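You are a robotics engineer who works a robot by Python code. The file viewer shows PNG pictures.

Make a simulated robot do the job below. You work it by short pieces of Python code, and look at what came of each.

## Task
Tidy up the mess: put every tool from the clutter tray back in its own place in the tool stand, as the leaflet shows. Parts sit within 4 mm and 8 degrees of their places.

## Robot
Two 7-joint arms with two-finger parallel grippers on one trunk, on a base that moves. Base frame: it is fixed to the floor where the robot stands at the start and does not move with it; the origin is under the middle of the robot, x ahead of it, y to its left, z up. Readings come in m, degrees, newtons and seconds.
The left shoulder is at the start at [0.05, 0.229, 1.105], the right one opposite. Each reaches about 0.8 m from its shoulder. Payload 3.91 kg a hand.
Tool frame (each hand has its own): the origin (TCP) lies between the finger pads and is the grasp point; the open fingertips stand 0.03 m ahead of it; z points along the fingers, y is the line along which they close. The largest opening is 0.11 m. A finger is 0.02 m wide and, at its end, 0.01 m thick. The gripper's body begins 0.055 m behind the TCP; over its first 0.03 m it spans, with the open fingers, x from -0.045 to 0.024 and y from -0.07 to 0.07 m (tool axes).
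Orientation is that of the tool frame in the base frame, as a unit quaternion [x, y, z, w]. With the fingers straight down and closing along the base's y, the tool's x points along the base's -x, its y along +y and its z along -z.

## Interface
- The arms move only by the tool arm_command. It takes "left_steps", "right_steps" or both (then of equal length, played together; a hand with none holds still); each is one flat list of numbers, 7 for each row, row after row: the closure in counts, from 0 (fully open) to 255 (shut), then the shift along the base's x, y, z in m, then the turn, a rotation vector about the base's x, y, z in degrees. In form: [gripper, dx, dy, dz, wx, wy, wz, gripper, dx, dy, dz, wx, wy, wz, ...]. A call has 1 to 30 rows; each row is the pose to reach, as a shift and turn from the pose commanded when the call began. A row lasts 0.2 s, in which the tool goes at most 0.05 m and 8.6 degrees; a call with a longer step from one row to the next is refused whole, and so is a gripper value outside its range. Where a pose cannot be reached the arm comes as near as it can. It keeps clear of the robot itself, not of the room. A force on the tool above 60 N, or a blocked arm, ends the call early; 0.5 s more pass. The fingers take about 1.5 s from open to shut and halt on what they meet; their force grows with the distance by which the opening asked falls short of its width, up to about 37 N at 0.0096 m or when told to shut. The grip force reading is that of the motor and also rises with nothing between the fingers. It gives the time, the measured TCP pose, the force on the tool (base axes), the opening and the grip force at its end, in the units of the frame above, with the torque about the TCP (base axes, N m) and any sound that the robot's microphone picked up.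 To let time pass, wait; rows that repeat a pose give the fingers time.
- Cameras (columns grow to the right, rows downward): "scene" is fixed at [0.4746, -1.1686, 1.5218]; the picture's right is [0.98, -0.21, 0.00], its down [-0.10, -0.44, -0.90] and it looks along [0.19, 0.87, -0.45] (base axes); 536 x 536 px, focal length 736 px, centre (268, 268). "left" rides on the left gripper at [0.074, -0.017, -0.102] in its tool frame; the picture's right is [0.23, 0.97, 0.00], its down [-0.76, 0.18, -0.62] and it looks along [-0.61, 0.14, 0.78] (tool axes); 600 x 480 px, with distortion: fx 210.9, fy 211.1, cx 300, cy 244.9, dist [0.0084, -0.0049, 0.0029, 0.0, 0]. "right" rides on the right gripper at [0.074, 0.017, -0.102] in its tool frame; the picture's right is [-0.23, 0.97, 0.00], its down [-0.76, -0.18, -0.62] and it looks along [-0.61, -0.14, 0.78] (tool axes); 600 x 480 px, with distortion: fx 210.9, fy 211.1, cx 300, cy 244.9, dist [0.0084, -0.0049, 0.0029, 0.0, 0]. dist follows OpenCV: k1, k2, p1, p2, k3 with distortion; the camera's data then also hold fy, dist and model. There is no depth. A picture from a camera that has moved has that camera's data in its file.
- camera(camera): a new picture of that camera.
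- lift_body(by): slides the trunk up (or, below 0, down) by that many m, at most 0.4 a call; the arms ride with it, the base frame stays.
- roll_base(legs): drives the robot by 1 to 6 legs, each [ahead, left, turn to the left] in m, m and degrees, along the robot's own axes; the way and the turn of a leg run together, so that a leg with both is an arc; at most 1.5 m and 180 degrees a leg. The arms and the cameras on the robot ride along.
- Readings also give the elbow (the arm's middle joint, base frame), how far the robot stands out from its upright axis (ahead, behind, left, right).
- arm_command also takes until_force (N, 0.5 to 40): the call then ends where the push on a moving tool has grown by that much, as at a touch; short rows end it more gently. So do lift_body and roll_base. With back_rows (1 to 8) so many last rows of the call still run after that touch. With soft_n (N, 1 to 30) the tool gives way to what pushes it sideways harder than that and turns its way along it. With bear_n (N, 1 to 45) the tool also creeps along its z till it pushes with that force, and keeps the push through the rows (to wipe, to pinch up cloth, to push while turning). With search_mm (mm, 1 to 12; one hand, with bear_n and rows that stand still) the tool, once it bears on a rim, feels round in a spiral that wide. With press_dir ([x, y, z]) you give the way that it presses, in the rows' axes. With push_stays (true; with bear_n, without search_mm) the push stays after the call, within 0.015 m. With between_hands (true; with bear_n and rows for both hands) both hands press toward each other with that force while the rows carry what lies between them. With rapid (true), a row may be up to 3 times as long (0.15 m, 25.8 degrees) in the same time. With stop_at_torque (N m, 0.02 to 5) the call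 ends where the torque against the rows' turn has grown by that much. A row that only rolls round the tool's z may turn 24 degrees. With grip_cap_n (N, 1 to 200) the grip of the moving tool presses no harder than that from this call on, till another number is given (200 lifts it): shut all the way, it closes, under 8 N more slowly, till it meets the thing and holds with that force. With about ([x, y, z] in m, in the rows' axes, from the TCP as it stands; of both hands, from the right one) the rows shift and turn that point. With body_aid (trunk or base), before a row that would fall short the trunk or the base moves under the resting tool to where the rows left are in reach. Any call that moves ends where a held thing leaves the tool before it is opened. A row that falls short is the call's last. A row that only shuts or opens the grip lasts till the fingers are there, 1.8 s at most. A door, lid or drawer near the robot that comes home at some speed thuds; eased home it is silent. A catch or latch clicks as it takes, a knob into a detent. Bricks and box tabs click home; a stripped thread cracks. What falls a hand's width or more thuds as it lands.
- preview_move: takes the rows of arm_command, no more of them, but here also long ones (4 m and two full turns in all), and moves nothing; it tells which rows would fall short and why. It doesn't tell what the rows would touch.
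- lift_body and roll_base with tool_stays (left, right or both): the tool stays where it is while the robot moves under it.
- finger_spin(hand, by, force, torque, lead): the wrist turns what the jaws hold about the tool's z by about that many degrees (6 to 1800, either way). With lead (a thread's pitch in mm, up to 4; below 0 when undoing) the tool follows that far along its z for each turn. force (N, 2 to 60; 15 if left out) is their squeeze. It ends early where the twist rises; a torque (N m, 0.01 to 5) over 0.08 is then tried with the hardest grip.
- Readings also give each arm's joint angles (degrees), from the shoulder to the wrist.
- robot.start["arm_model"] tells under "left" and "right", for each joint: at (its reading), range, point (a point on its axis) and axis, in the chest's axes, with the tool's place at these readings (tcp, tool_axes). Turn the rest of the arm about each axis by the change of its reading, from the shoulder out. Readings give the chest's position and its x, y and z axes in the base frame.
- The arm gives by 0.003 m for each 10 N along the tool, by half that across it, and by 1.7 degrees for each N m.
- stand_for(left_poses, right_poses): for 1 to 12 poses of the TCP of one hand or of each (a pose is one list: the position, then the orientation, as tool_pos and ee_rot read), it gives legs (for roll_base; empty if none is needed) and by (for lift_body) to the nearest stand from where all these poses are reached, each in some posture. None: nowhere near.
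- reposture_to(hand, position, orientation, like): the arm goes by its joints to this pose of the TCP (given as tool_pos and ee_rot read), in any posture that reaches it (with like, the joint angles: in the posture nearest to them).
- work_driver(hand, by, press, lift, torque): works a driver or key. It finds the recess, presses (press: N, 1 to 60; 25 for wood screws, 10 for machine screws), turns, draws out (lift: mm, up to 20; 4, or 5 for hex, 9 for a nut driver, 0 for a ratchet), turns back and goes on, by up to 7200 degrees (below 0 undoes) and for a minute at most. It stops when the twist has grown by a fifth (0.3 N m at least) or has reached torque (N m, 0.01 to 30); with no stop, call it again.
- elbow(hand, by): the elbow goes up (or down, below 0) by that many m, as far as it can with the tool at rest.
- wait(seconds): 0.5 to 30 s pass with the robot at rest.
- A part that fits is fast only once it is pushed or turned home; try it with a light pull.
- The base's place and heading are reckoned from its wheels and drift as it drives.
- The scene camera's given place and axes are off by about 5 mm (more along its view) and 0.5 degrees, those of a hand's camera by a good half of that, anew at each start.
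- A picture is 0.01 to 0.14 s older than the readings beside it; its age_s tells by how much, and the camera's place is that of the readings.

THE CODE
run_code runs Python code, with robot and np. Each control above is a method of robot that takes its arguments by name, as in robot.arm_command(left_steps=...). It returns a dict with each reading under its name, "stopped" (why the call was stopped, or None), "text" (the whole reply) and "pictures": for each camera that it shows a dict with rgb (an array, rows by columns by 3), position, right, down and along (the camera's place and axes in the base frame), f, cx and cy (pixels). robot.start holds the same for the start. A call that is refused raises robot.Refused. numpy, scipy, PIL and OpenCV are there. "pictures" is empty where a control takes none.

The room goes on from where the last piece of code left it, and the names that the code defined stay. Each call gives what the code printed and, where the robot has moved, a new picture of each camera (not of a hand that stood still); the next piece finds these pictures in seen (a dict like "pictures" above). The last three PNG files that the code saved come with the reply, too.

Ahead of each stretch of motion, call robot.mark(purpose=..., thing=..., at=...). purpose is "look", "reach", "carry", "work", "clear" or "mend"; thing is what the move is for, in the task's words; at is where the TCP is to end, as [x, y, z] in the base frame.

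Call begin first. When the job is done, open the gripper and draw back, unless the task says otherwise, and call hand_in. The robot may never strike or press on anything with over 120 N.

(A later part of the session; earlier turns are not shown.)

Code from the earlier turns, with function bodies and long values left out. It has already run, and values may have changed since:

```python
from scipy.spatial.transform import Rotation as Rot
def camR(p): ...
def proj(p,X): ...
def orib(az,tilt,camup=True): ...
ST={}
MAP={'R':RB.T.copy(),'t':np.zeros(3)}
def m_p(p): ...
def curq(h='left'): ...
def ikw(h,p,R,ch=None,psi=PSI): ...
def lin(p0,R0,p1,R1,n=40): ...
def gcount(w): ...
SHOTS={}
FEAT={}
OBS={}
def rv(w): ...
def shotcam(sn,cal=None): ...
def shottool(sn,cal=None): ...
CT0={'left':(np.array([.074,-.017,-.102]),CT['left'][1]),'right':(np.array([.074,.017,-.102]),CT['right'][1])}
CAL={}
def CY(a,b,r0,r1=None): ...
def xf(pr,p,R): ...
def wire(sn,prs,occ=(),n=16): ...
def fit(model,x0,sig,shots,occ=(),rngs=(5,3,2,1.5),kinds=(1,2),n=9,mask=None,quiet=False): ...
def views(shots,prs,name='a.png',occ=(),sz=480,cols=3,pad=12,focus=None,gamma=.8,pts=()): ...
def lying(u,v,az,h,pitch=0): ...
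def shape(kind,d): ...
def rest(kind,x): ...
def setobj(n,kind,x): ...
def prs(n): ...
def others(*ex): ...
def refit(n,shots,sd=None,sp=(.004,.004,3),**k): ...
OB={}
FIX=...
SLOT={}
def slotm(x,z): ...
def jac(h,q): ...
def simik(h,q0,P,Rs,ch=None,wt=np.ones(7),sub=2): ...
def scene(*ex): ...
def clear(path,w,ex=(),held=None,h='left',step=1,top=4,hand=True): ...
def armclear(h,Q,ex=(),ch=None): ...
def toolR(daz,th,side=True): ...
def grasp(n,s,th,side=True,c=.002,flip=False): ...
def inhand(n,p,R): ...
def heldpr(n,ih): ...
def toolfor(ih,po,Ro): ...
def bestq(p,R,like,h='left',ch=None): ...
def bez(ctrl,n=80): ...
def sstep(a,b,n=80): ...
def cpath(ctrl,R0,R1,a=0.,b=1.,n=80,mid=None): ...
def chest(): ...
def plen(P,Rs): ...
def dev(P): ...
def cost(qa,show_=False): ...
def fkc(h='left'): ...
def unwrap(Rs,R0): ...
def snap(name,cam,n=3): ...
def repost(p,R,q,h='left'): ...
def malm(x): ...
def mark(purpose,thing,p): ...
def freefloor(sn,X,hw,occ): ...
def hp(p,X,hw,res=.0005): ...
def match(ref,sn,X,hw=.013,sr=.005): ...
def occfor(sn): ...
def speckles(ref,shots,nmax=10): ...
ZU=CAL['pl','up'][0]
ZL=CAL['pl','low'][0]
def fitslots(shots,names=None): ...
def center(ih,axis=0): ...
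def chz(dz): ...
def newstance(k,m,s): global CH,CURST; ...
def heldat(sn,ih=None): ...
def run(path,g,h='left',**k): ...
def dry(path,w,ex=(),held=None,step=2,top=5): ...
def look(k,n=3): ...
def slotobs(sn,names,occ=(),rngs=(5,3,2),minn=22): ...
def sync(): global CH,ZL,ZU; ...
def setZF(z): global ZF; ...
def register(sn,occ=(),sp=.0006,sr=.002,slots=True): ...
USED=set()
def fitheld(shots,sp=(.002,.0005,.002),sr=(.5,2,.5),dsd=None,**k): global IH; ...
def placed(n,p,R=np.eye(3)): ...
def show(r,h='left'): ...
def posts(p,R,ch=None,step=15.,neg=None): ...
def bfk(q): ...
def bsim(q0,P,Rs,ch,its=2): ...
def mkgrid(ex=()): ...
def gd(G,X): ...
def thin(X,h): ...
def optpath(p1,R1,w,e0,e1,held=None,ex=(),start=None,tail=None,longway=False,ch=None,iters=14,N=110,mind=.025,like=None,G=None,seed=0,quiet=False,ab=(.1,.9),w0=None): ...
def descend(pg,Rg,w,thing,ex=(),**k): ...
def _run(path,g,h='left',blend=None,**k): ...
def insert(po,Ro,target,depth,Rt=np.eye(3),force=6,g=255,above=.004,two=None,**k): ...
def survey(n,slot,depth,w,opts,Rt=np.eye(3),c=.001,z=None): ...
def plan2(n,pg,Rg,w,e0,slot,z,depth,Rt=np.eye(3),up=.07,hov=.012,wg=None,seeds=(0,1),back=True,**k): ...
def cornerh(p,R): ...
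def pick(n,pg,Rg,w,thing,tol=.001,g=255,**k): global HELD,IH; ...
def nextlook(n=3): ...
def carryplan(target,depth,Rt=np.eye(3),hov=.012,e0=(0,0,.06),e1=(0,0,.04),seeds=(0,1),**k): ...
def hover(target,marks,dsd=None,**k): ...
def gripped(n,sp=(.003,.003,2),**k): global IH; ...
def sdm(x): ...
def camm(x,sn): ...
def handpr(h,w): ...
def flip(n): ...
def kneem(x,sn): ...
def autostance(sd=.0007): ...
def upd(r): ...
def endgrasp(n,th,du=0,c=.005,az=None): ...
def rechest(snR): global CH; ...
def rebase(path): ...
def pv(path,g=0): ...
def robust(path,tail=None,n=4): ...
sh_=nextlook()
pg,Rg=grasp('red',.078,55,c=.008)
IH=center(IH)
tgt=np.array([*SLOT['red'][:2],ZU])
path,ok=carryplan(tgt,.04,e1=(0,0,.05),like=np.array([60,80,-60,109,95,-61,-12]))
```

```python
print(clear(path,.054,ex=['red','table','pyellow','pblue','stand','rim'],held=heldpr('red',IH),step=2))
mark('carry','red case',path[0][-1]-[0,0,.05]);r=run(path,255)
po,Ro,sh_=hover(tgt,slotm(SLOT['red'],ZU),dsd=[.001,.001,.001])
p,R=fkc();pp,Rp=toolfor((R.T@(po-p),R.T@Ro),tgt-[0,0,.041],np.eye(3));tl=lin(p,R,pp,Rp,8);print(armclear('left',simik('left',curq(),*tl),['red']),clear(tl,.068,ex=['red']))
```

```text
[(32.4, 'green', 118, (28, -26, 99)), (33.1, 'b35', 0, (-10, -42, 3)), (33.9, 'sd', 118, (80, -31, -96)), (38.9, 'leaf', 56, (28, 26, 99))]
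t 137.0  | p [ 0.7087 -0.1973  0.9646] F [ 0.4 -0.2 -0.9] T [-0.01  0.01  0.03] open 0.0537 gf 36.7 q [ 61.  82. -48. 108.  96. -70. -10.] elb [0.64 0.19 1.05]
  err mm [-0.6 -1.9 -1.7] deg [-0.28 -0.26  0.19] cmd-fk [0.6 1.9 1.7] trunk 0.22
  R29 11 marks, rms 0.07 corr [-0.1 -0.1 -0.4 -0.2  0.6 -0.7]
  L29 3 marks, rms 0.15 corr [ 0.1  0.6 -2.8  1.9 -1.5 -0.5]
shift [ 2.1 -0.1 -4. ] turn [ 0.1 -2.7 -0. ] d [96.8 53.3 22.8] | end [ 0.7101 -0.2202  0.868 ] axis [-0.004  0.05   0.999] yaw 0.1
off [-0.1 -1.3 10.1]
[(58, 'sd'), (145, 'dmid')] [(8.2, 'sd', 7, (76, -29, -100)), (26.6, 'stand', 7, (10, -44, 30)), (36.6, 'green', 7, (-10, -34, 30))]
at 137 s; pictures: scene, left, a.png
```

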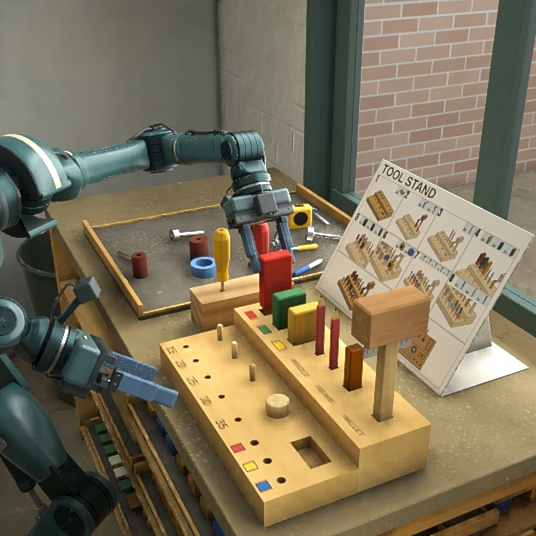

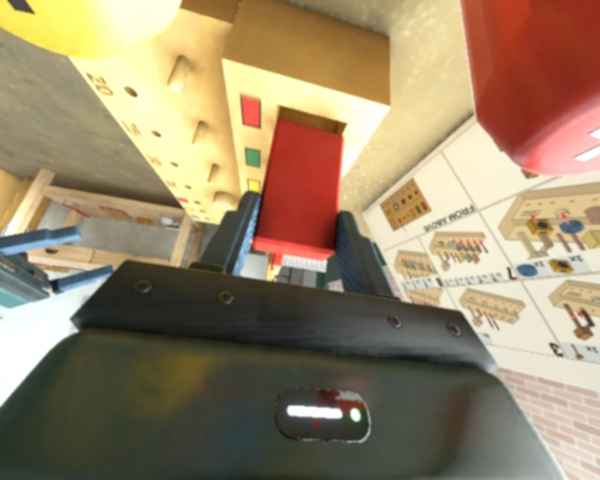

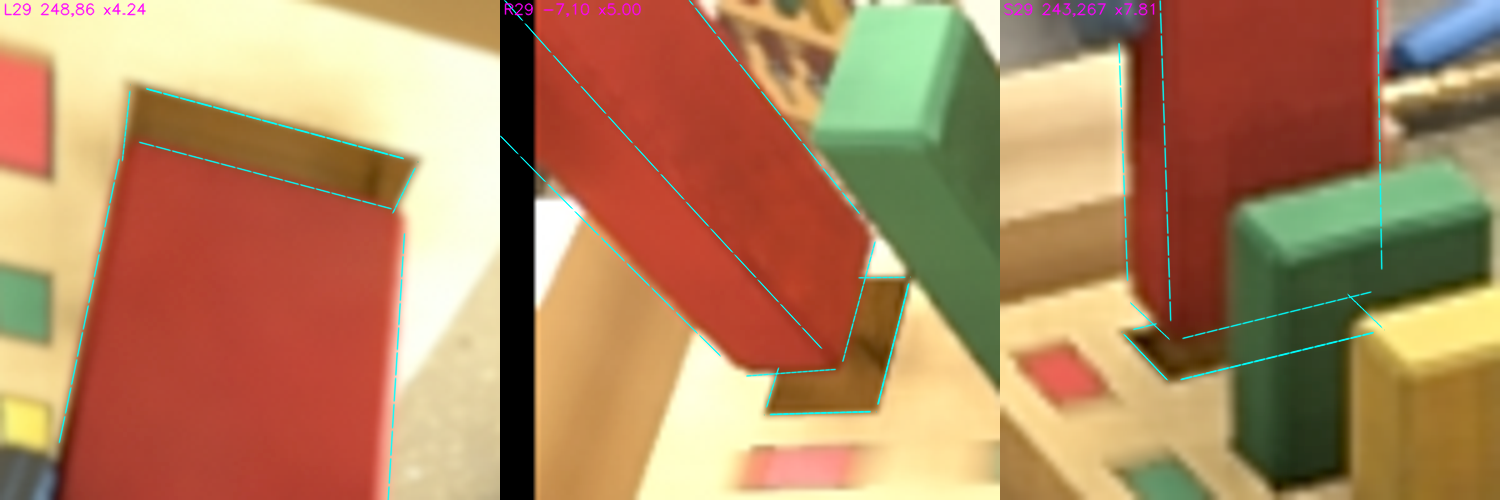

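```python
print([(n,(OBS['L29',n]-proj(shotcam('L29',{**CAL,('sh','L29'):np.zeros(6)}),FEAT[n]['X'])).round(1)) for s_,n in OBS if s_=='L29'])
CAL['sh','L29']=np.zeros(6);SHOTS['L29'].update(shotcam('L29'));OB['red']['d']=np.array([.0985,.053,.0225])
IH=center(inhand('red',*shottool('L28')))
po,Ro=fitheld(['L29','R29','S29'],dsd=[.001,.0005,.0005],sr=(.5,1.5,.5),rngs=(3,2,1.5,1.5));print('off',((po-tgt)*1e3).round(1))
views(['L29','R29','S29'],heldat('L29')+slotm(SLOT['red'],ZU),sz=520,occ=prs('green'))
```

```text
[('h20', array([-1. ,  3.5])), ('h25', array([-0.6,  2.9])), ('h30', array([-0.8,  2.3]))]
shift [ 1.7 -0.2 -2.1] turn [ 0.2 -2.1  0. ] d [97.3 53.5 22.1] | end [ 0.7098 -0.2215  0.8695] axis [-0.002  0.041  0.999] yaw 0.1
off [-0.5 -2.6 11.6]
at 137 s; pictures: a.png
```

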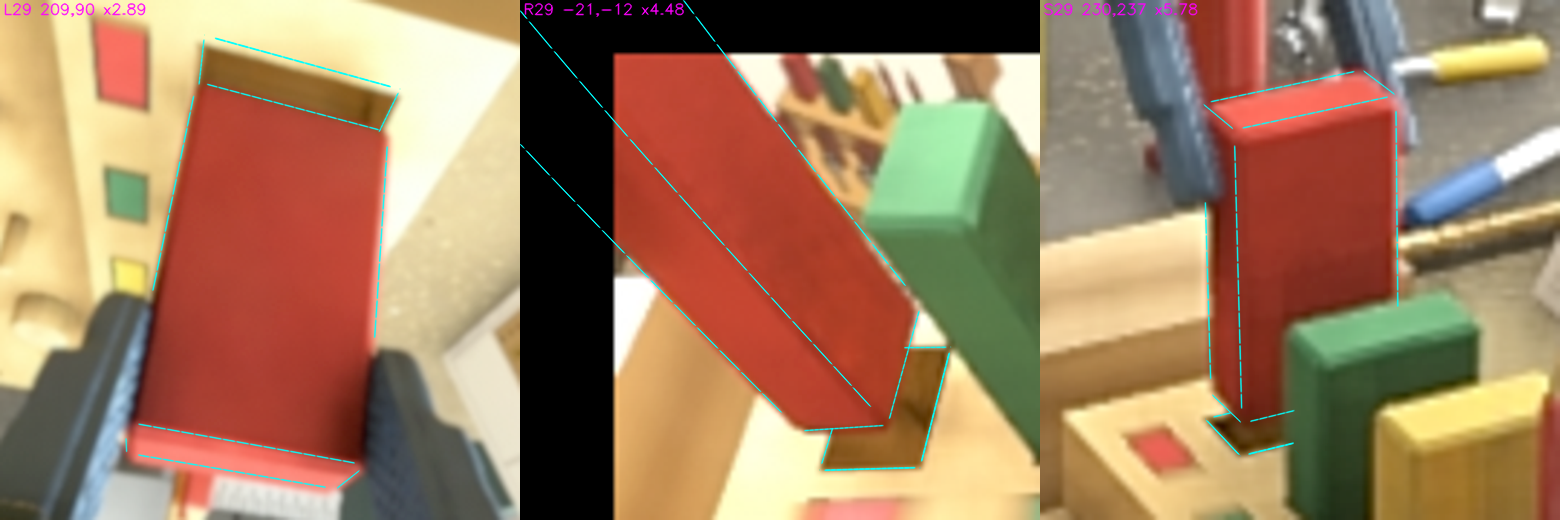

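```python
tp,tR=shottool('L29');print((m_p(SHOTS['L29']['odo']['position'])-(tp+tR@CT0['left'][0]))*1e3,Rot.from_matrix(camR({k:MAP['R']@v for k,v in SHOTS['L29']['odo'].items()})@(tR@CT0['left'][1]).T).as_rotvec(degrees=True))
def upm(x): return xf(shape('case',x[6:]),x[:3],rv(np.radians(x[3:6])))
for sh in (['R29','S29'],):
  for kinds in ((1,),(1,2)):
    x=fit(upm,[.71,-.2205,.868,0,0,0,.0985,.053,.0225],[.003,.003,.003,2,1,1,.0005,.0005,.0005],sh,occ=others('red'),kinds=kinds,rngs=(4,3,2,1.5));print((x[:3]-tgt)*1e3)
register('L29',heldat('L29'),sp=.001,sr=.004)
views(['L29','R29','S29'],upm(x)+slotm(SLOT['red'],ZU),sz=520,occ=prs('green'))
```

```text
[-0.5994  1.3901  1.5015] [ 0.1514 -0.0327 -0.019 ]
fit [ 0.7103 -0.2198  0.8681 -0.1297 -0.9605  0.0782  0.0987  0.0528  0.0222] sd [0.0006 0.0005 0.0004 0.6707 0.4945 0.6066 0.0004 0.0004 0.0004] {'R29': (26, 0.2), 'S29': (43, 0.2)}
[ 0.0544 -0.9128 10.1995]
fit [ 0.7101 -0.2192  0.8681  1.71   -1.4768 -0.6685  0.0986  0.0527  0.0224] sd [0.0006 0.0004 0.0004 0.5282 0.3687 0.5245 0.0004 0.0003 0.0003] {'R29': (31, 0.2), 'S29': (70, 0.42)}
[-0.1029 -0.2899 10.2388]
  L29 3 marks, rms 0.11 corr [ 0.2  0.9 -1.8  3.5 -4.  -1. ]
at 137 s; pictures: a.png
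```

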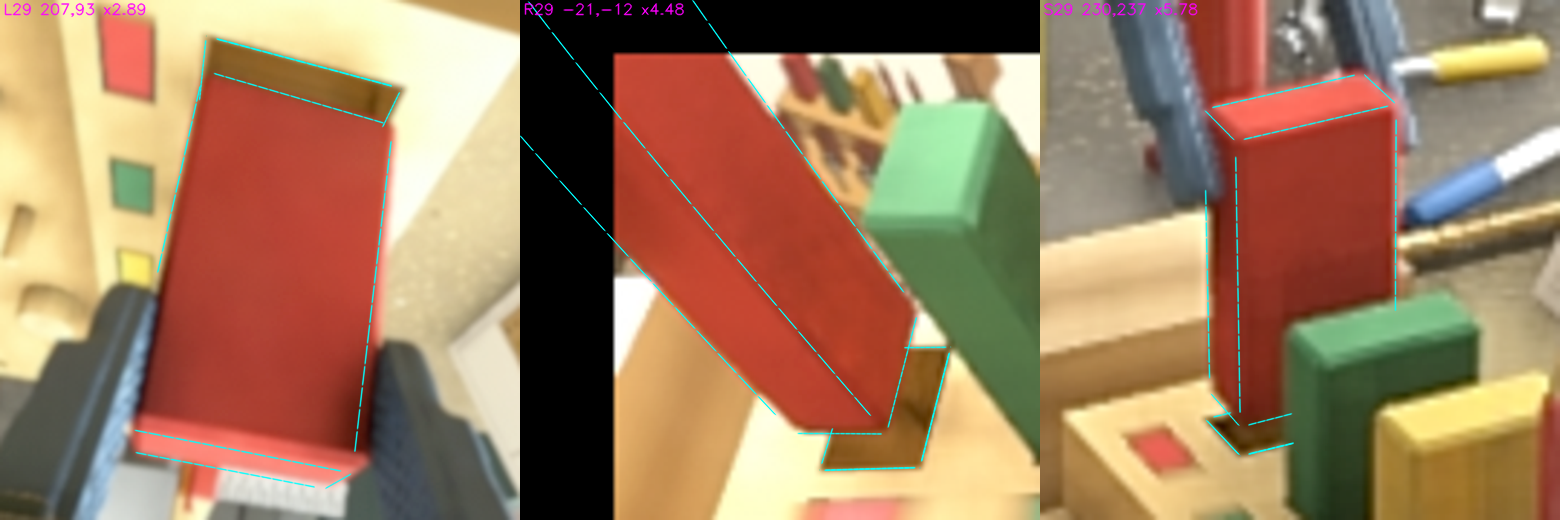

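```python
e=insert(np.array([.7101,-.2201,.868]),rv(np.radians([-.6,0,0])),tgt,.043,force=5,two=True)
sh_=nextlook();register(sh_[1]);views(sh_[1:],xf(shape('case',OB['red']['d']),tgt-[0,0,.039],np.eye(3)),sz=500,occ=prs('green')+FIX['stand'])
```

```text
err mm [0.2 0.9 1. ] deg [ 0.01 -0.22 -0.  ] cmd-fk [0.4 1.  0.7] trunk 0.22
  at rim [0.6 0.9 6. ]
t 140.8 STOP: stopped in row 12 (left hand): the force on the tool changed by as much as was asked; the  | p [ 0.7089 -0.1958  0.9173] F [-0.4 -1.5  0.7] T [-0.05  0.04  0.02] open 0.0537 gf 36.8 q [ 55.  84. -50. 109.  95. -61. -12.] elb [0.64 0.2  1.04]
  err mm [0.5 0.8 4.6] deg [-0.3   0.02 -0.02] cmd-fk None trunk 0.22
  end rel. to rim [  0.4   0.3 -38.3]
  R30 12 marks, rms 0.09 corr [-0.2 -0.6 -0.5 -0.8 -0.3 -0.6]
at 141 s; pictures: scene, left, a.png
```

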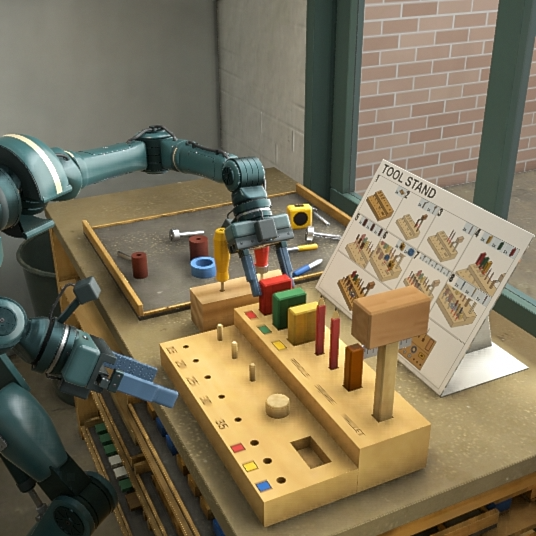

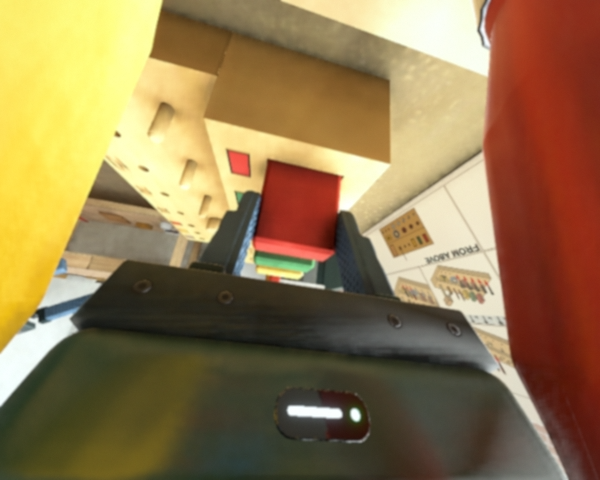

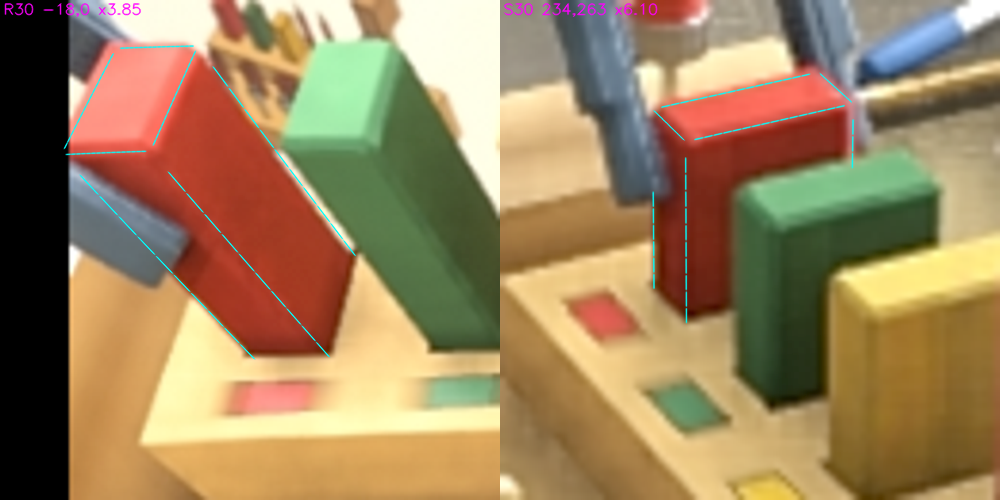

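```python
placed('red',[*SLOT['red'][:2],ZU-.039]);USED.add('red');HELD=None
def pegm(x): return [CY([x[0],x[1],ZL],[x[0],x[1],ZL+x[3]-x[4]],x[2]),CY([x[0],x[1],ZL+x[3]-x[4]],[x[0],x[1],ZL+x[3]],x[2],x[2]-x[5])]
PEG={}
for n,x0 in (('dsm',[.6025,-.2165,.0038,.031,.003,.002]),('dmid',[.6025,-.2815,.0038,.031,.003,.002]),('dbig',[.603,-.354,.0038,.031,.003,.002]),('roll',[.603,-.445,.017,.019,.002,.002])):
    PEG[n]=fit(pegm,x0,[.004,.004,.001,.003,.001,.001],['S0','R8','R4','L26','L20','L29'],rngs=(5,3,2,1.5),occ=prs('green'),kinds=(1,))
views(['S0','R8','L26'],sum([pegm(x) for x in PEG.values()],[]),sz=520)
```

```text
fit [ 0.6026 -0.2184  0.0047  0.0308  0.0021  0.0025] sd [0.0001 0.0001 0.0001 0.0006 0.0006 0.0008] {'S0': (52, 0.24), 'R8': (53, 0.31), 'R4': (53, 0.31), 'L26': (17, 0.56), 'L20': (0, 0), 'L29': (48, 0.37)}
fit [ 0.6024 -0.2822  0.0048  0.0314  0.0022  0.0025] sd [0.0001 0.0001 0.0001 0.0007 0.0007 0.0008] {'S0': (54, 0.29), 'R8': (53, 0.19), 'R4': (54, 0.28), 'L26': (38, 0.5), 'L20': (0, 0), 'L29': (50, 0.37)}
fit [ 0.6025 -0.3543  0.0046  0.032   0.0024  0.0023] sd [0.0001 0.0001 0.0001 0.0008 0.0008 0.0009] {'S0': (52, 0.27), 'R8': (53, 0.28), 'R4': (53, 0.21), 'L26': (46, 0.55), 'L20': (34, 0.44), 'L29': (48, 0.29)}
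fit [ 0.6026 -0.4441  0.0176  0.0208  0.0008  0.0026] sd [0.0001 0.0001 0.0001 0.0007 0.0007 0.0009] {'S0': (54, 0.38), 'R8': (51, 0.25), 'R4': (53, 0.27), 'L26': (45, 0.64), 'L20': (45, 0.38), 'L29': (34, 0.39)}
at 141 s; pictures: a.png
```

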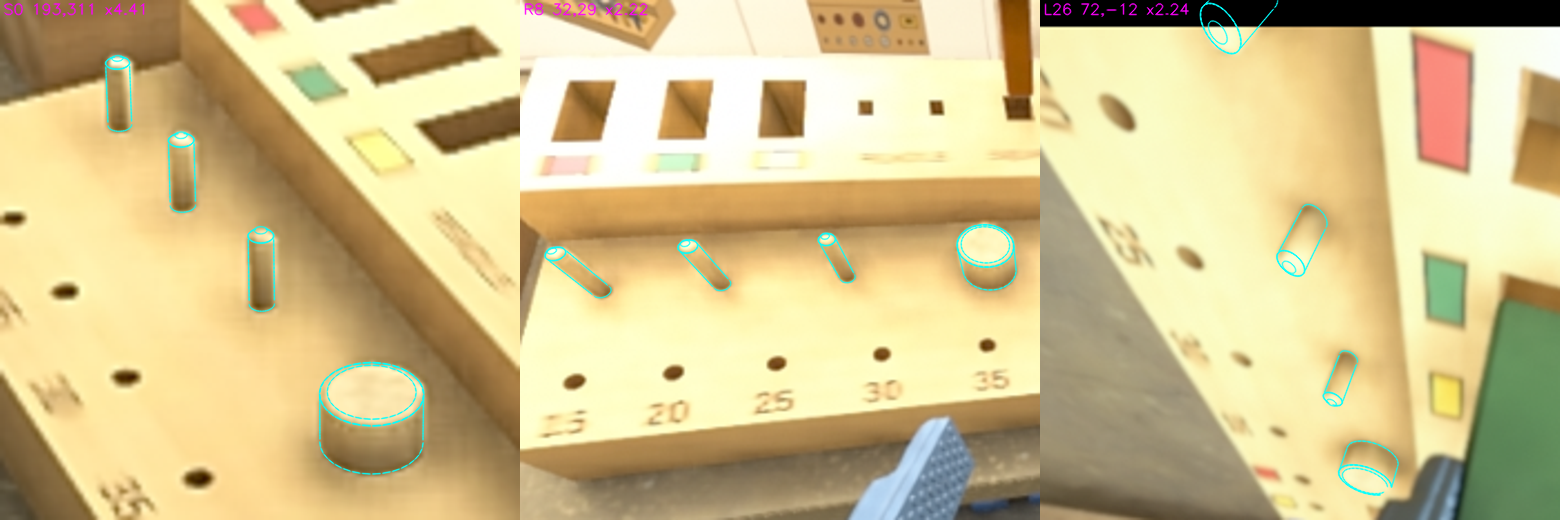

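```python
FIX['pegs']=[CY([x[0],x[1],ZL],[x[0],x[1],ZL+x[3]],x[2]) for x in PEG.values()]
def upgrasp(n,az,tilt,camup,below=.013,zc=.016,off=(0,0)):
    o=OB[n];R=orib(az,tilt,camup);g=o['p']+[off[0],off[1],o['d'][0]-below];return g-R@[0,0,zc],R
def natq(p,R,like):
    q,m,E=ikw('left',p,R);k=(q[:,5]<0)&(E[:,2]>.99)&(q[:,2]<5)&(q[:,1]>10) if len(q) else np.zeros(0,bool)
    if not k.any(): return None,-1
    q=q[k];m=m[k];c=np.linalg.norm((q-like)*[1,1,1,1,.6,.6,.4],axis=1)+4*np.maximum(0,18-m);i=c.argmin();return q[i],m[i]
def upsurvey(n,slot,w,opts,yaws=(0,),**k):
    for az,t,cu in opts:
        p,R=upgrasp(n,az,t,cu,**k);q,m=natq(p,R,curq());q2,m2=natq(p+[0,0,.08],R,curq())
        if m<8 or m2<5: continue
        c1=clear((p,R),w,ex=[n,'table'],top=1);s_=''
        for yw in yaws:
            pp,Rp=toolfor(inhand(n,p,R),np.array(slot),Rz(np.array(float(yw)))@OB[n]['R']);qq,mm=natq(pp,Rp,curq());mm=min(mm,natq(pp+[0,0,.06],Rp,curq())[1]);c2=clear((pp,Rp),w-.004,ex=[n,'pegs'],top=1)
            s_+=' | yaw %d m%d %s %s'%(yw,mm,c2[0][:2] if c2 else '',None if qq is None else qq.round().astype(int))
        print(n,az,t,cu,'m%d'%min(m,m2),c1[0][:2] if c1 else '',q.round().astype(int),s_)
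opts=[(az,t,False) for az in (-90,-135) for t in (0,20,35)]+[(-90,30,True),(-135,30,True),(180,30,True)]
for n,w in (('dbig',.058),('dmid',.048),('dsm',.04)): upsurvey(n,[*PEG[n][:2],ZL],w,opts)
```

```text
dbig -90 0 False m17 (31.0, 'roll') [ 54 127 -82 113 103 -62 -51]  | yaw 0 m18 (8.5, 'stand') [ 83  35 -78  82  83 -97  11]
dbig -90 20 False m12 (27.2, 'roll') [ 56 131 -91 106 129 -52 -78]  | yaw 0 m23 (8.5, 'stand') [ 70  46 -64  99  73 -84  13]
dbig -90 35 False m9 (26.0, 'roll') [  63  132 -100   99  147  -55  -97]  | yaw 0 m35 (8.1, 'stand') [ 70  56 -71 108  71 -62  17]
dbig -135 0 False m17 (18.8, 'roll') [ 54 127 -82 113 103 -62 -96]  | yaw 0 m18 (12.2, 'stand') [ 83  35 -78  82  83 -97 -34]
dbig -135 20 False m20 (14.9, 'roll') [  57  123  -87   96  126  -72 -117]  | yaw 0 m20 (12.3, 'stand') [ 72  43 -65  86  89 -86 -41]
dbig -135 35 False m21 (14.4, 'roll') [  56  117  -91   83  141  -81 -129]  | yaw 0 m29 (-3.8, 'red') [ 70  50 -67  86 103 -73 -49]
dbig -90 30 True m10 (26.2, 'roll') [ 56 131 -96 102 146 -52  86]  | yaw 0 m8 (8.5, 'stand') [  78   54  -79  105   75  -64 -163]
dbig -135 30 True m22 (14.3, 'roll') [ 48 119 -87  88 141 -75  52]  | yaw 0 m28 (7.9, 'yellow') [ 69  47 -63  86  96 -79 134]
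dbig 180 30 True m18 (1.6, 'roll') [ 47 110 -76  86 121 -91  26]  | yaw 0 m17 (0.0, 'yellow') [ 81  34 -78  61 110 -97  83]
dmid 180 30 True m14 (16.5, 'b15') [ 46 128 -83 122 122 -74  37]  | yaw 0 m18 (0.6, 'green') [ 77  49 -74  80 111 -96  88]
dsm -90 0 False m23 (28.0, 'b25') [ 44 101 -70  52 112 -76 -85]  | yaw 0 m18 (17.4, 'stand') [ 81  60 -78 112  87 -95  16]
dsm -90 20 False m22 (28.3, 'b25') [  46   98  -80   35  141  -80 -105]  | yaw 0 m21 (16.8, 'stand') [ 59  72 -56 123  80 -79  13]
dsm -135 0 False m23 (26.4, 'b25') [  44  101  -70   52  112  -76 -130]  | yaw 0 m18 (18.5, 'stand') [ 81  60 -78 112  87 -95 -29]
dsm -90 30 True m13 (29.5, 'b25') [-13  89 -22  16 151 -92  66]  | yaw 0 m4 (15.2, 'stand') [  66   80  -70  127   79  -61 -167]
at 141 s; pictures: none, as the robot has not moved
```

```python
import os
from PIL import Image
for c,nm in (('scene','a'),('right','b'),('left','c')):
    r=robot.camera(camera=c);im=Image.fromarray(r['pictures'][c]['rgb']);im=im.resize((im.width*2,im.height*2),Image.LANCZOS);im.save(nm+'.png')
print(fkc()[0],curq().round(),ST['left_opening'],ST['trunk travel left (down, up)'])
```

```text
[ 0.7102 -0.1976  0.9172] [ 55.  84. -50. 109.  95. -61. -12.] 0.0537 [-0.283, 0.22]
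at 141 s; pictures: a.png, b.png, c.png
```

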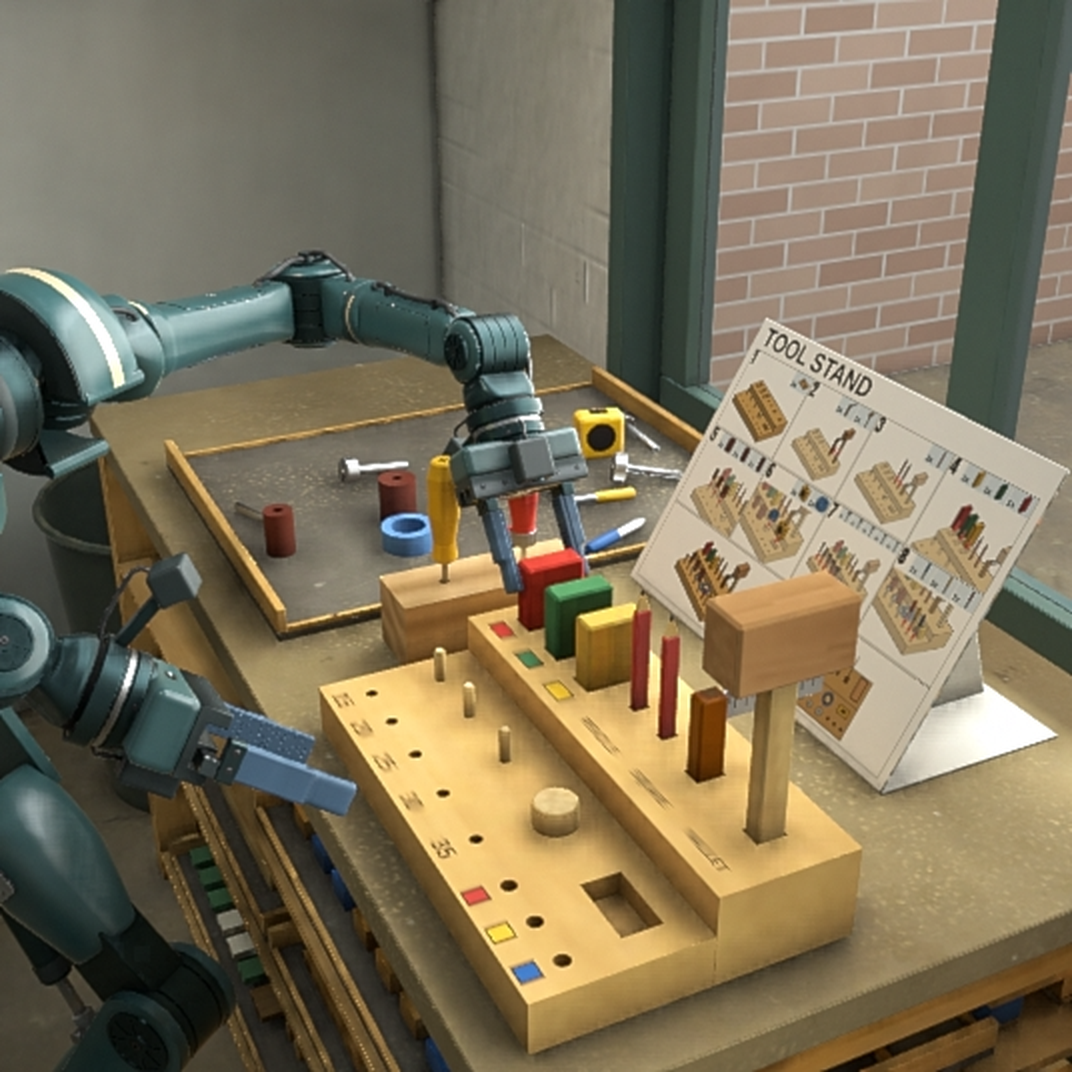

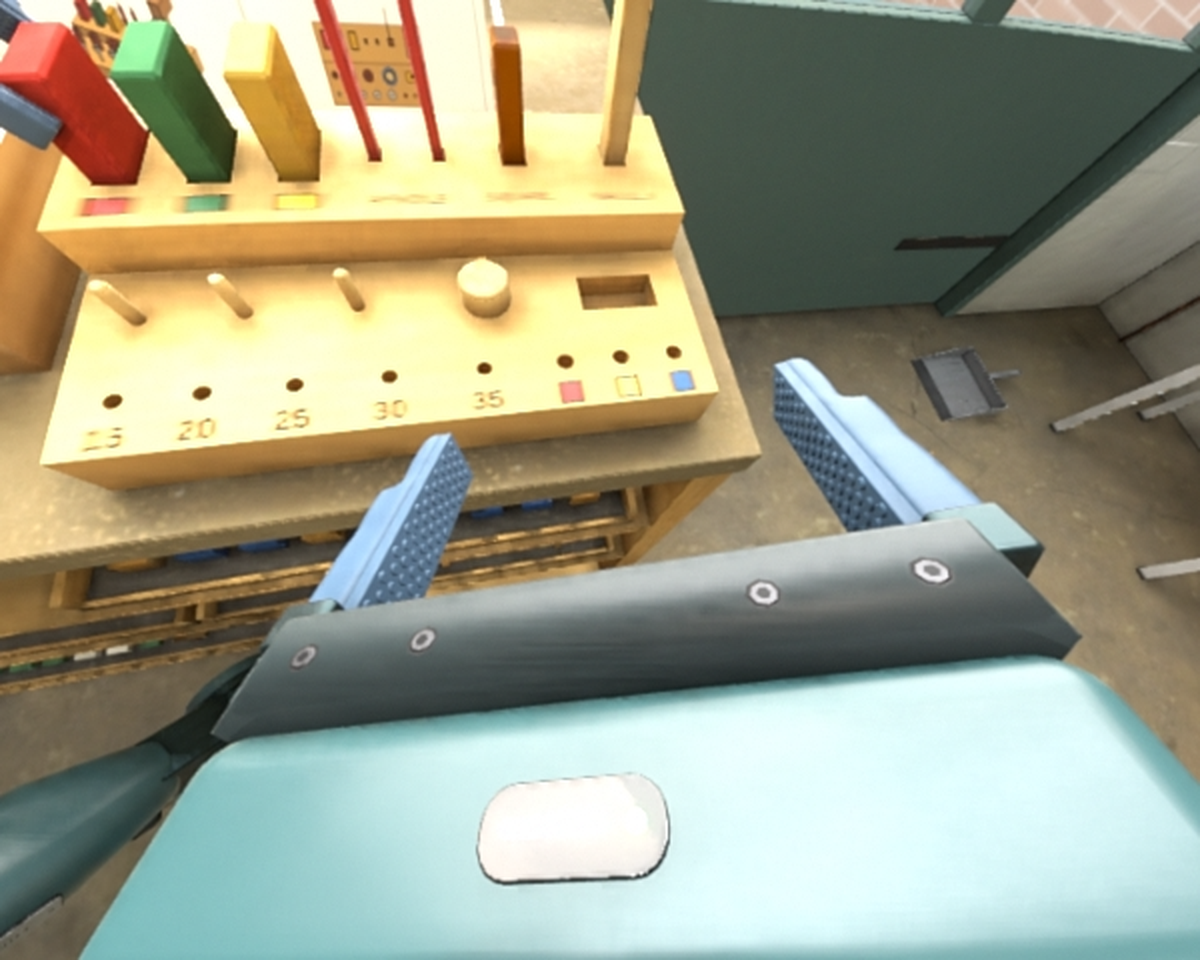

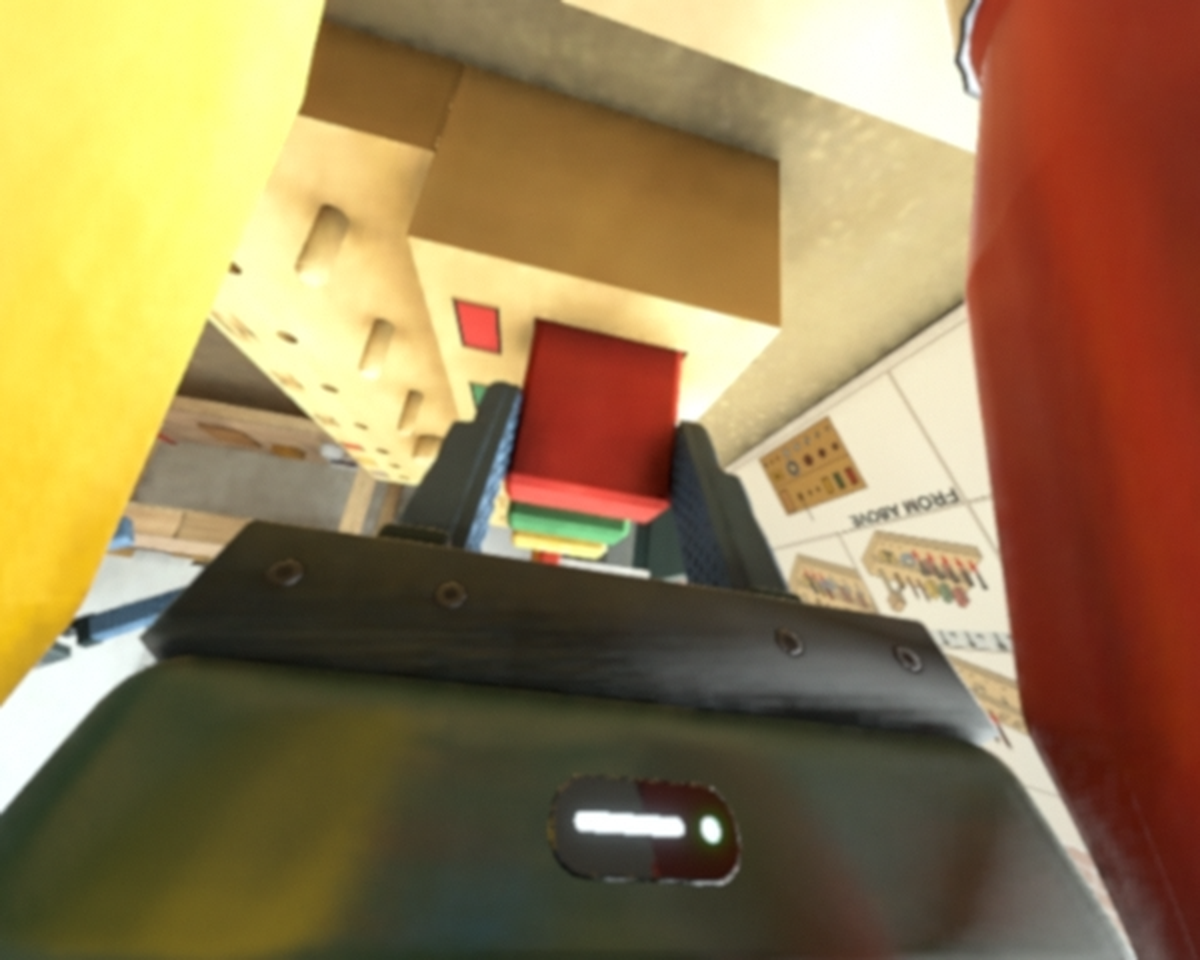

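```python
print(PEG); print(OB['dbig']['R'].round(2))
upsurvey('dbig',[*PEG['dbig'][:2],ZL],.058,[(-90,0,False),(-90,10,False),(-90,20,False),(-110,15,False),(-135,20,False)])
pg,Rg=upgrasp('dbig',-90,10,False)
path=plan2('dbig',pg,Rg,.062,[0,0,.075],PEG['dbig'],ZL+.031,.031,up=.06)
```

```text
{'dsm': array([ 0.6026, -0.2184,  0.0047,  0.0308,  0.0021,  0.0025]), 'dmid': array([ 0.6024, -0.2822,  0.0048,  0.0314,  0.0022,  0.0025]), 'dbig': array([ 0.6025, -0.3543,  0.0046,  0.032 ,  0.0024,  0.0023]), 'roll': array([ 0.6026, -0.4441,  0.0176,  0.0208,  0.0008,  0.0026])}
[[ 1. -0.  0.]
 [ 0.  1.  0.]
 [ 0.  0.  1.]]
dbig -90 0 False m17 (31.0, 'roll') [ 54 127 -82 113 103 -62 -51]  | yaw 0 m18 (8.5, 'stand') [ 83  35 -78  82  83 -97  11]
dbig -90 10 False m15 (28.8, 'roll') [ 57 130 -87 110 113 -57 -63]  | yaw 0 m19 (8.5, 'stand') [ 74  40 -66  91  75 -93  12]
dbig -90 20 False m12 (27.2, 'roll') [ 56 131 -91 106 129 -52 -78]  | yaw 0 m23 (8.5, 'stand') [ 70  46 -64  99  73 -84  13]
dbig -110 15 False m17 (29.5, 'roll') [ 58 128 -88 104 121 -62 -89]  | yaw 0 m19 (7.4, 'stand') [ 72  43 -65  91  80 -88 -10]
dbig -135 20 False m20 (14.9, 'roll') [  57  123  -87   96  126  -72 -117]  | yaw 0 m20 (12.3, 'stand') [ 72  43 -65  86  89 -86 -41]
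cost 14.5 rows 13 endq [ 71. 130. -91. 110. 105. -66. -59.] margin [ 99.  14.  56.  33.  46.  30. 113.] mid clear 36 arm 30 ikerr 0.7 zmax 1.04
cost 14.4 rows 13 endq [ 71. 130. -91. 110. 105. -66. -59.] margin [ 99.  15.  56.  34.  51.  28. 113.] mid clear 37 arm 30 ikerr 0.7 zmax 1.04
[(3.4, 'red', 3, (3, -31, 30)), (11.5, 'sd', 0, (71, -28, -104)), (28.7, 'stand', 0, (10, -41, 30)), (39.7, 'dbig', 117, (10, -31, 30))]
every row is in reach
cost 25.9 rows 20 endq [ 87.  43. -86.  91.  86. -82.  14.] margin [ 75.  16.  56.  21.  17.  24. 113.] mid clear 39 arm 23 ikerr 1.4 zmax 1.03
at 141 s; pictures: scene
```

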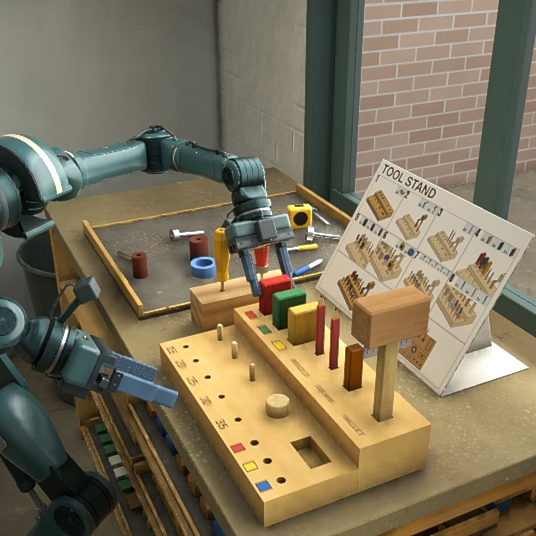

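```python
print(clear(path,.068,step=2), path[0][:30:4].round(3).tolist())
mark('clear','red case',path[0][-1])
r=run(path,(gcount(.068),gcount(.062),.6,1.),gstart=gcount(.068))
sh_=nextlook()
print(OB['dbig']['x'].round(4) if 'x' in OB['dbig'] else OB['dbig'].keys())
views(sh_[:1]+sh_[2:],prs('dbig')+prs('roll')+prs('dmid'),sz=700,cols=2)
```

```text
[(6.3, 'red', 4, (3, -34, 30)), (11.5, 'sd', 0, (71, -28, -104)), (28.6, 'stand', 0, (10, -44, 30)), (37.6, 'dbig', 118, (10, -34, 30))] [[0.71, -0.198, 0.917], [0.711, -0.195, 0.945], [0.715, -0.186, 0.969], [0.72, -0.174, 0.989], [0.725, -0.159, 1.005], [0.731, -0.141, 1.018], [0.736, -0.123, 1.027], [0.741, -0.104, 1.034]]
t 144.2  | p [0.7134 0.1751 0.9007] F [ 0.3  0.  -0.8] T [ 0.   -0.04  0.01] open 0.0631 gf 0.1 q [ 69. 132. -80. 110. 110. -75. -59.] elb [0.46 0.35 1.14]
  err mm [2.3 0.3 1.2] deg [ 0.32 -0.27  0.03] cmd-fk [-2.3 -0.3 -1.2] trunk 0.22
[0.711  0.1716 0.     0.0498 0.0208 0.0047]
at 144 s; pictures: scene, left, a.png
```

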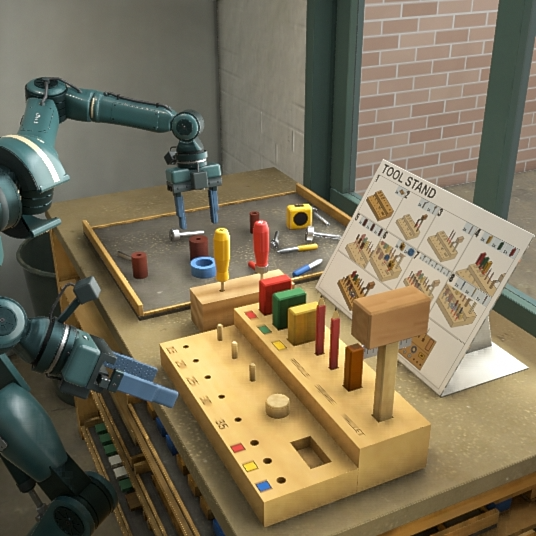

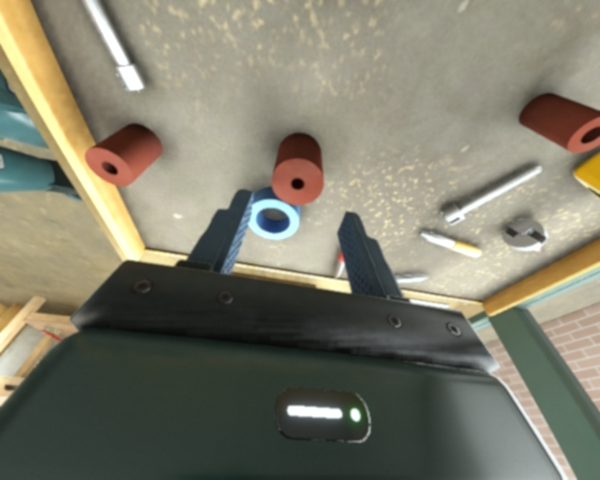

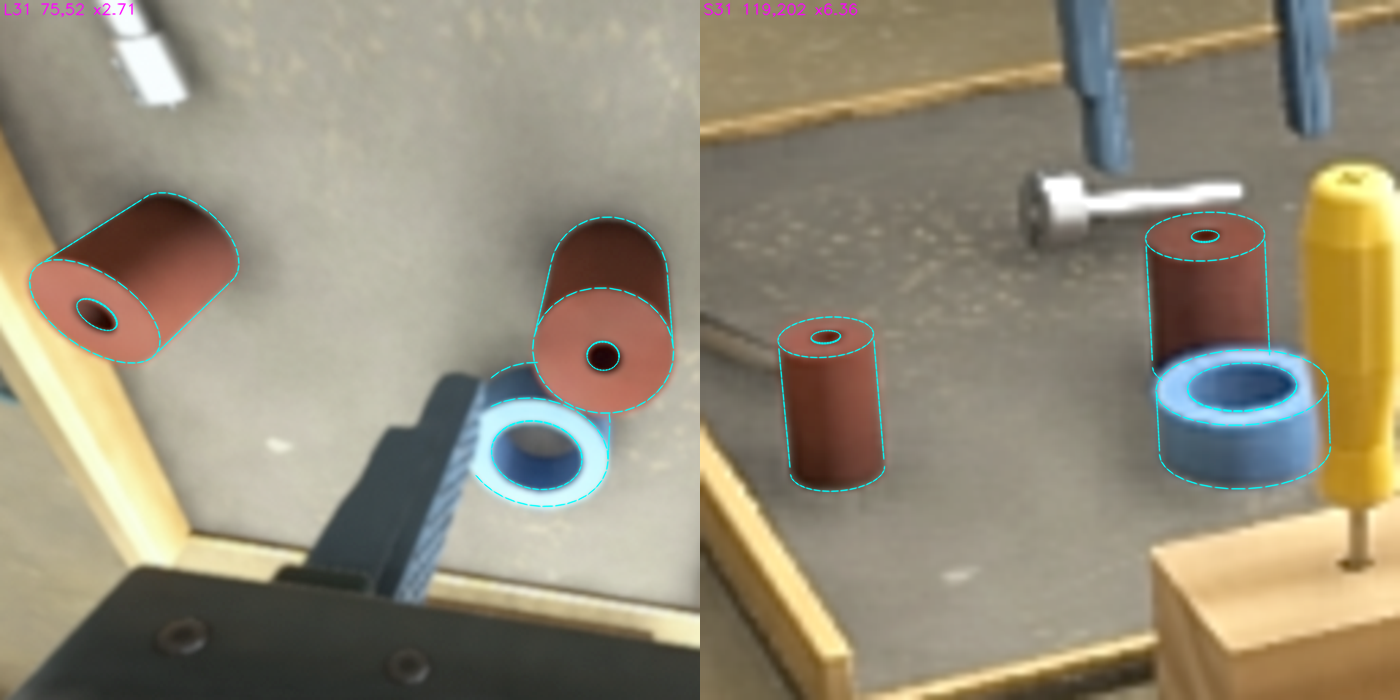

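```python
refit('dbig',sh_[:1],sd=[.0003,.0003,.0005]);refit('dmid',sh_[:1],sd=[.0003,.0003,.0005]);refit('dsm',sh_[:1],sd=[.0003,.0003,.0005])
pg,Rg=upgrasp('dbig',-90,10,False)
pick('dbig',pg,Rg,.062,'big sanding drum',tol=.003)
sn=gripped('dbig')
views([sn],prs('dbig'),sz=700,cols=1)
```

```text
fit [0.7114 0.171  0.     0.0497 0.021  0.005 ] sd [0.0001 0.0002 0.     0.0003 0.0001 0.0001] {'L31': (70, 0.14)}
fit [0.5664 0.1492 0.     0.05   0.0159 0.005 ] sd [0.0002 0.0002 0.     0.0002 0.0001 0.0001] {'L31': (70, 0.13)}
fit [0.8887 0.254  0.     0.0499 0.0118 0.005 ] sd [0.0002 0.0001 0.     0.0002 0.0001 0.0001] {'L31': (53, 0.09)}
[(9.6, 'dbig', 44, (3, -31, 30)), (28.8, 'roll', 76, (-10, -31, 30)), (143.6, 'rim', 76, (10, -46, 3))]

  err mm [-1.6 -2.5 -0.9] deg [-0.05  0.09 -0.04] cmd-fk [0.5 2.3 0.2] trunk 0.22
  corner above floor 20.3 F [-0.2  0.4  0.4]
t 146.8  | p [0.7117 0.1722 0.8388] F [ 0.3  0.7 -0.1] T [-0.01  0.02  0.01] open 0.0413 gf 37.1 q [ 71. 129. -91. 110. 106. -65. -59.] elb [0.47 0.35 1.12]
  err mm [0.5 0.2 0.4] deg [-0.06 -0.13  0.  ] cmd-fk [ 0.   2.1 -0.1] trunk 0.22
  corner above floor 20.7
fit [0.7121 0.1696 0.     0.0497 0.021  0.005 ] sd [0.0001 0.0001 0.     0.     0.     0.    ] {'L32': (59, 0.26)}
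in hand [0.0072 0.0002 0.0515]
at 147 s; pictures: scene, left, a.png
```

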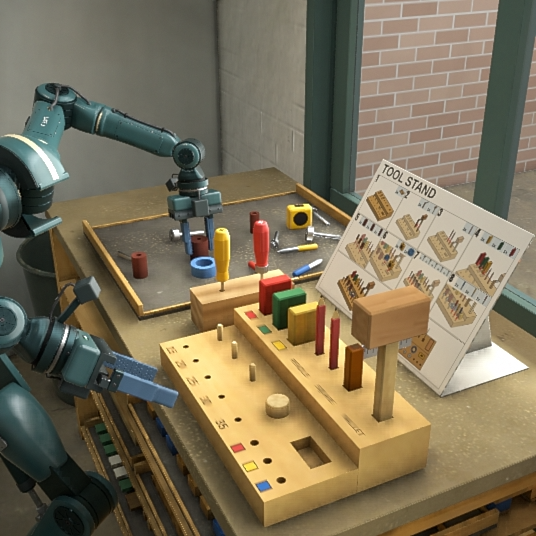

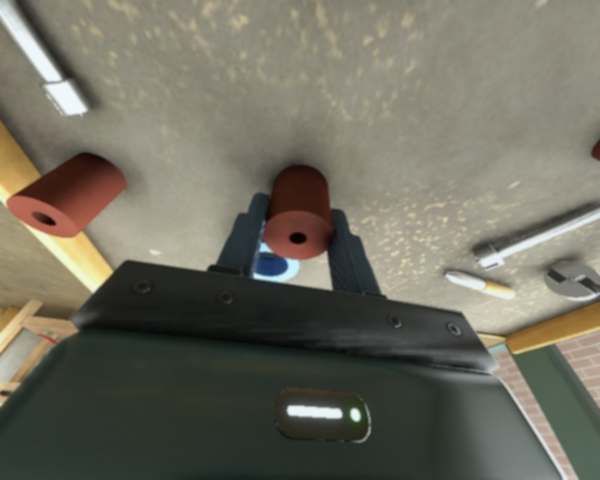

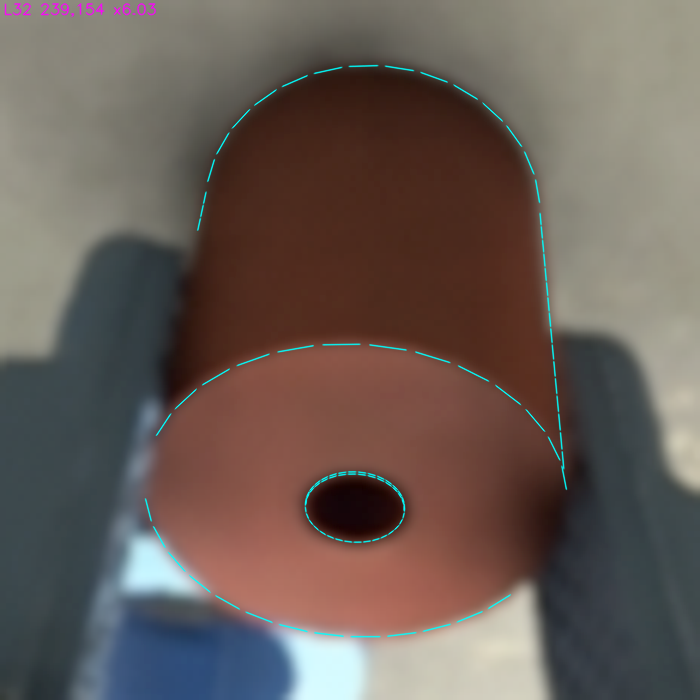

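```python
IH=center(IH)
tgt=np.array([*PEG['dbig'][:2],ZL+.0315])
path,ok=carryplan(tgt,.0315,hov=.010)
print(ok)
if ok:
    mark('carry','big sanding drum',path[0][-1]-[0,0,.0415])
    run(path,255)
    po,Ro,sh_=hover(tgt,pegm(PEG['dbig']))
```

```text
cost 25.1 rows 20 endq [ 87.  42. -85.  91.  85. -83.  14.] margin [ 76.  16.  56.  22.  19.  24. 113.] mid clear 40 arm 21 ikerr 1.8 zmax 1.02
cost 56.3 rows 18 endq [-57. 150.  39.  91. 121. -51.   6.] margin [  9.  -3.  56.  16.  40.  13. 113.] mid clear 42 arm 30 ikerr 2.2 zmax 1.09
[(13.7, 'roll', 6, (-12, -8, 55)), (23.6, 'pegs', 117, (-12, -8, 55)), (28.6, 'stand', 117, (7, 21, 51)), (37.2, 'sd', 54, (10, 31, 30))]
every row is in reach
True
t 151.2  | p [ 0.6041 -0.3525  0.9157] F [ 0.3 -0.6  0. ] T [ 0.02  0.04 -0.02] open 0.0413 gf 37.1 q [ 90.  42. -83.  90.  88. -88.  13.] elb [ 0.65 -0.02  1.07]
  err mm [ 1.8 -1.  -2.8] deg [ 0.2   0.   -0.22] cmd-fk [-1.8  1.   2.8] trunk 0.22
  R33 11 marks, rms 0.04 corr [ 0.2 -0.4  1.  -0.7 -1.3 -0.1]
  L33 2 marks, rms 0.15 corr [ 0.2  0.4 -0.1  0.3 -0.2 -0. ]
shift [ 1.2  0.2 -2. ] turn [-0.2 -0.3  0. ] d [49.7 21.   5. ] | end [ 0.6048 -0.3534  0.8642] axis [-0.004  0.002  1.   ] yaw -0.2
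off [2.2 0.9 8.8]
at 151 s; pictures: scene, left, a.png
```

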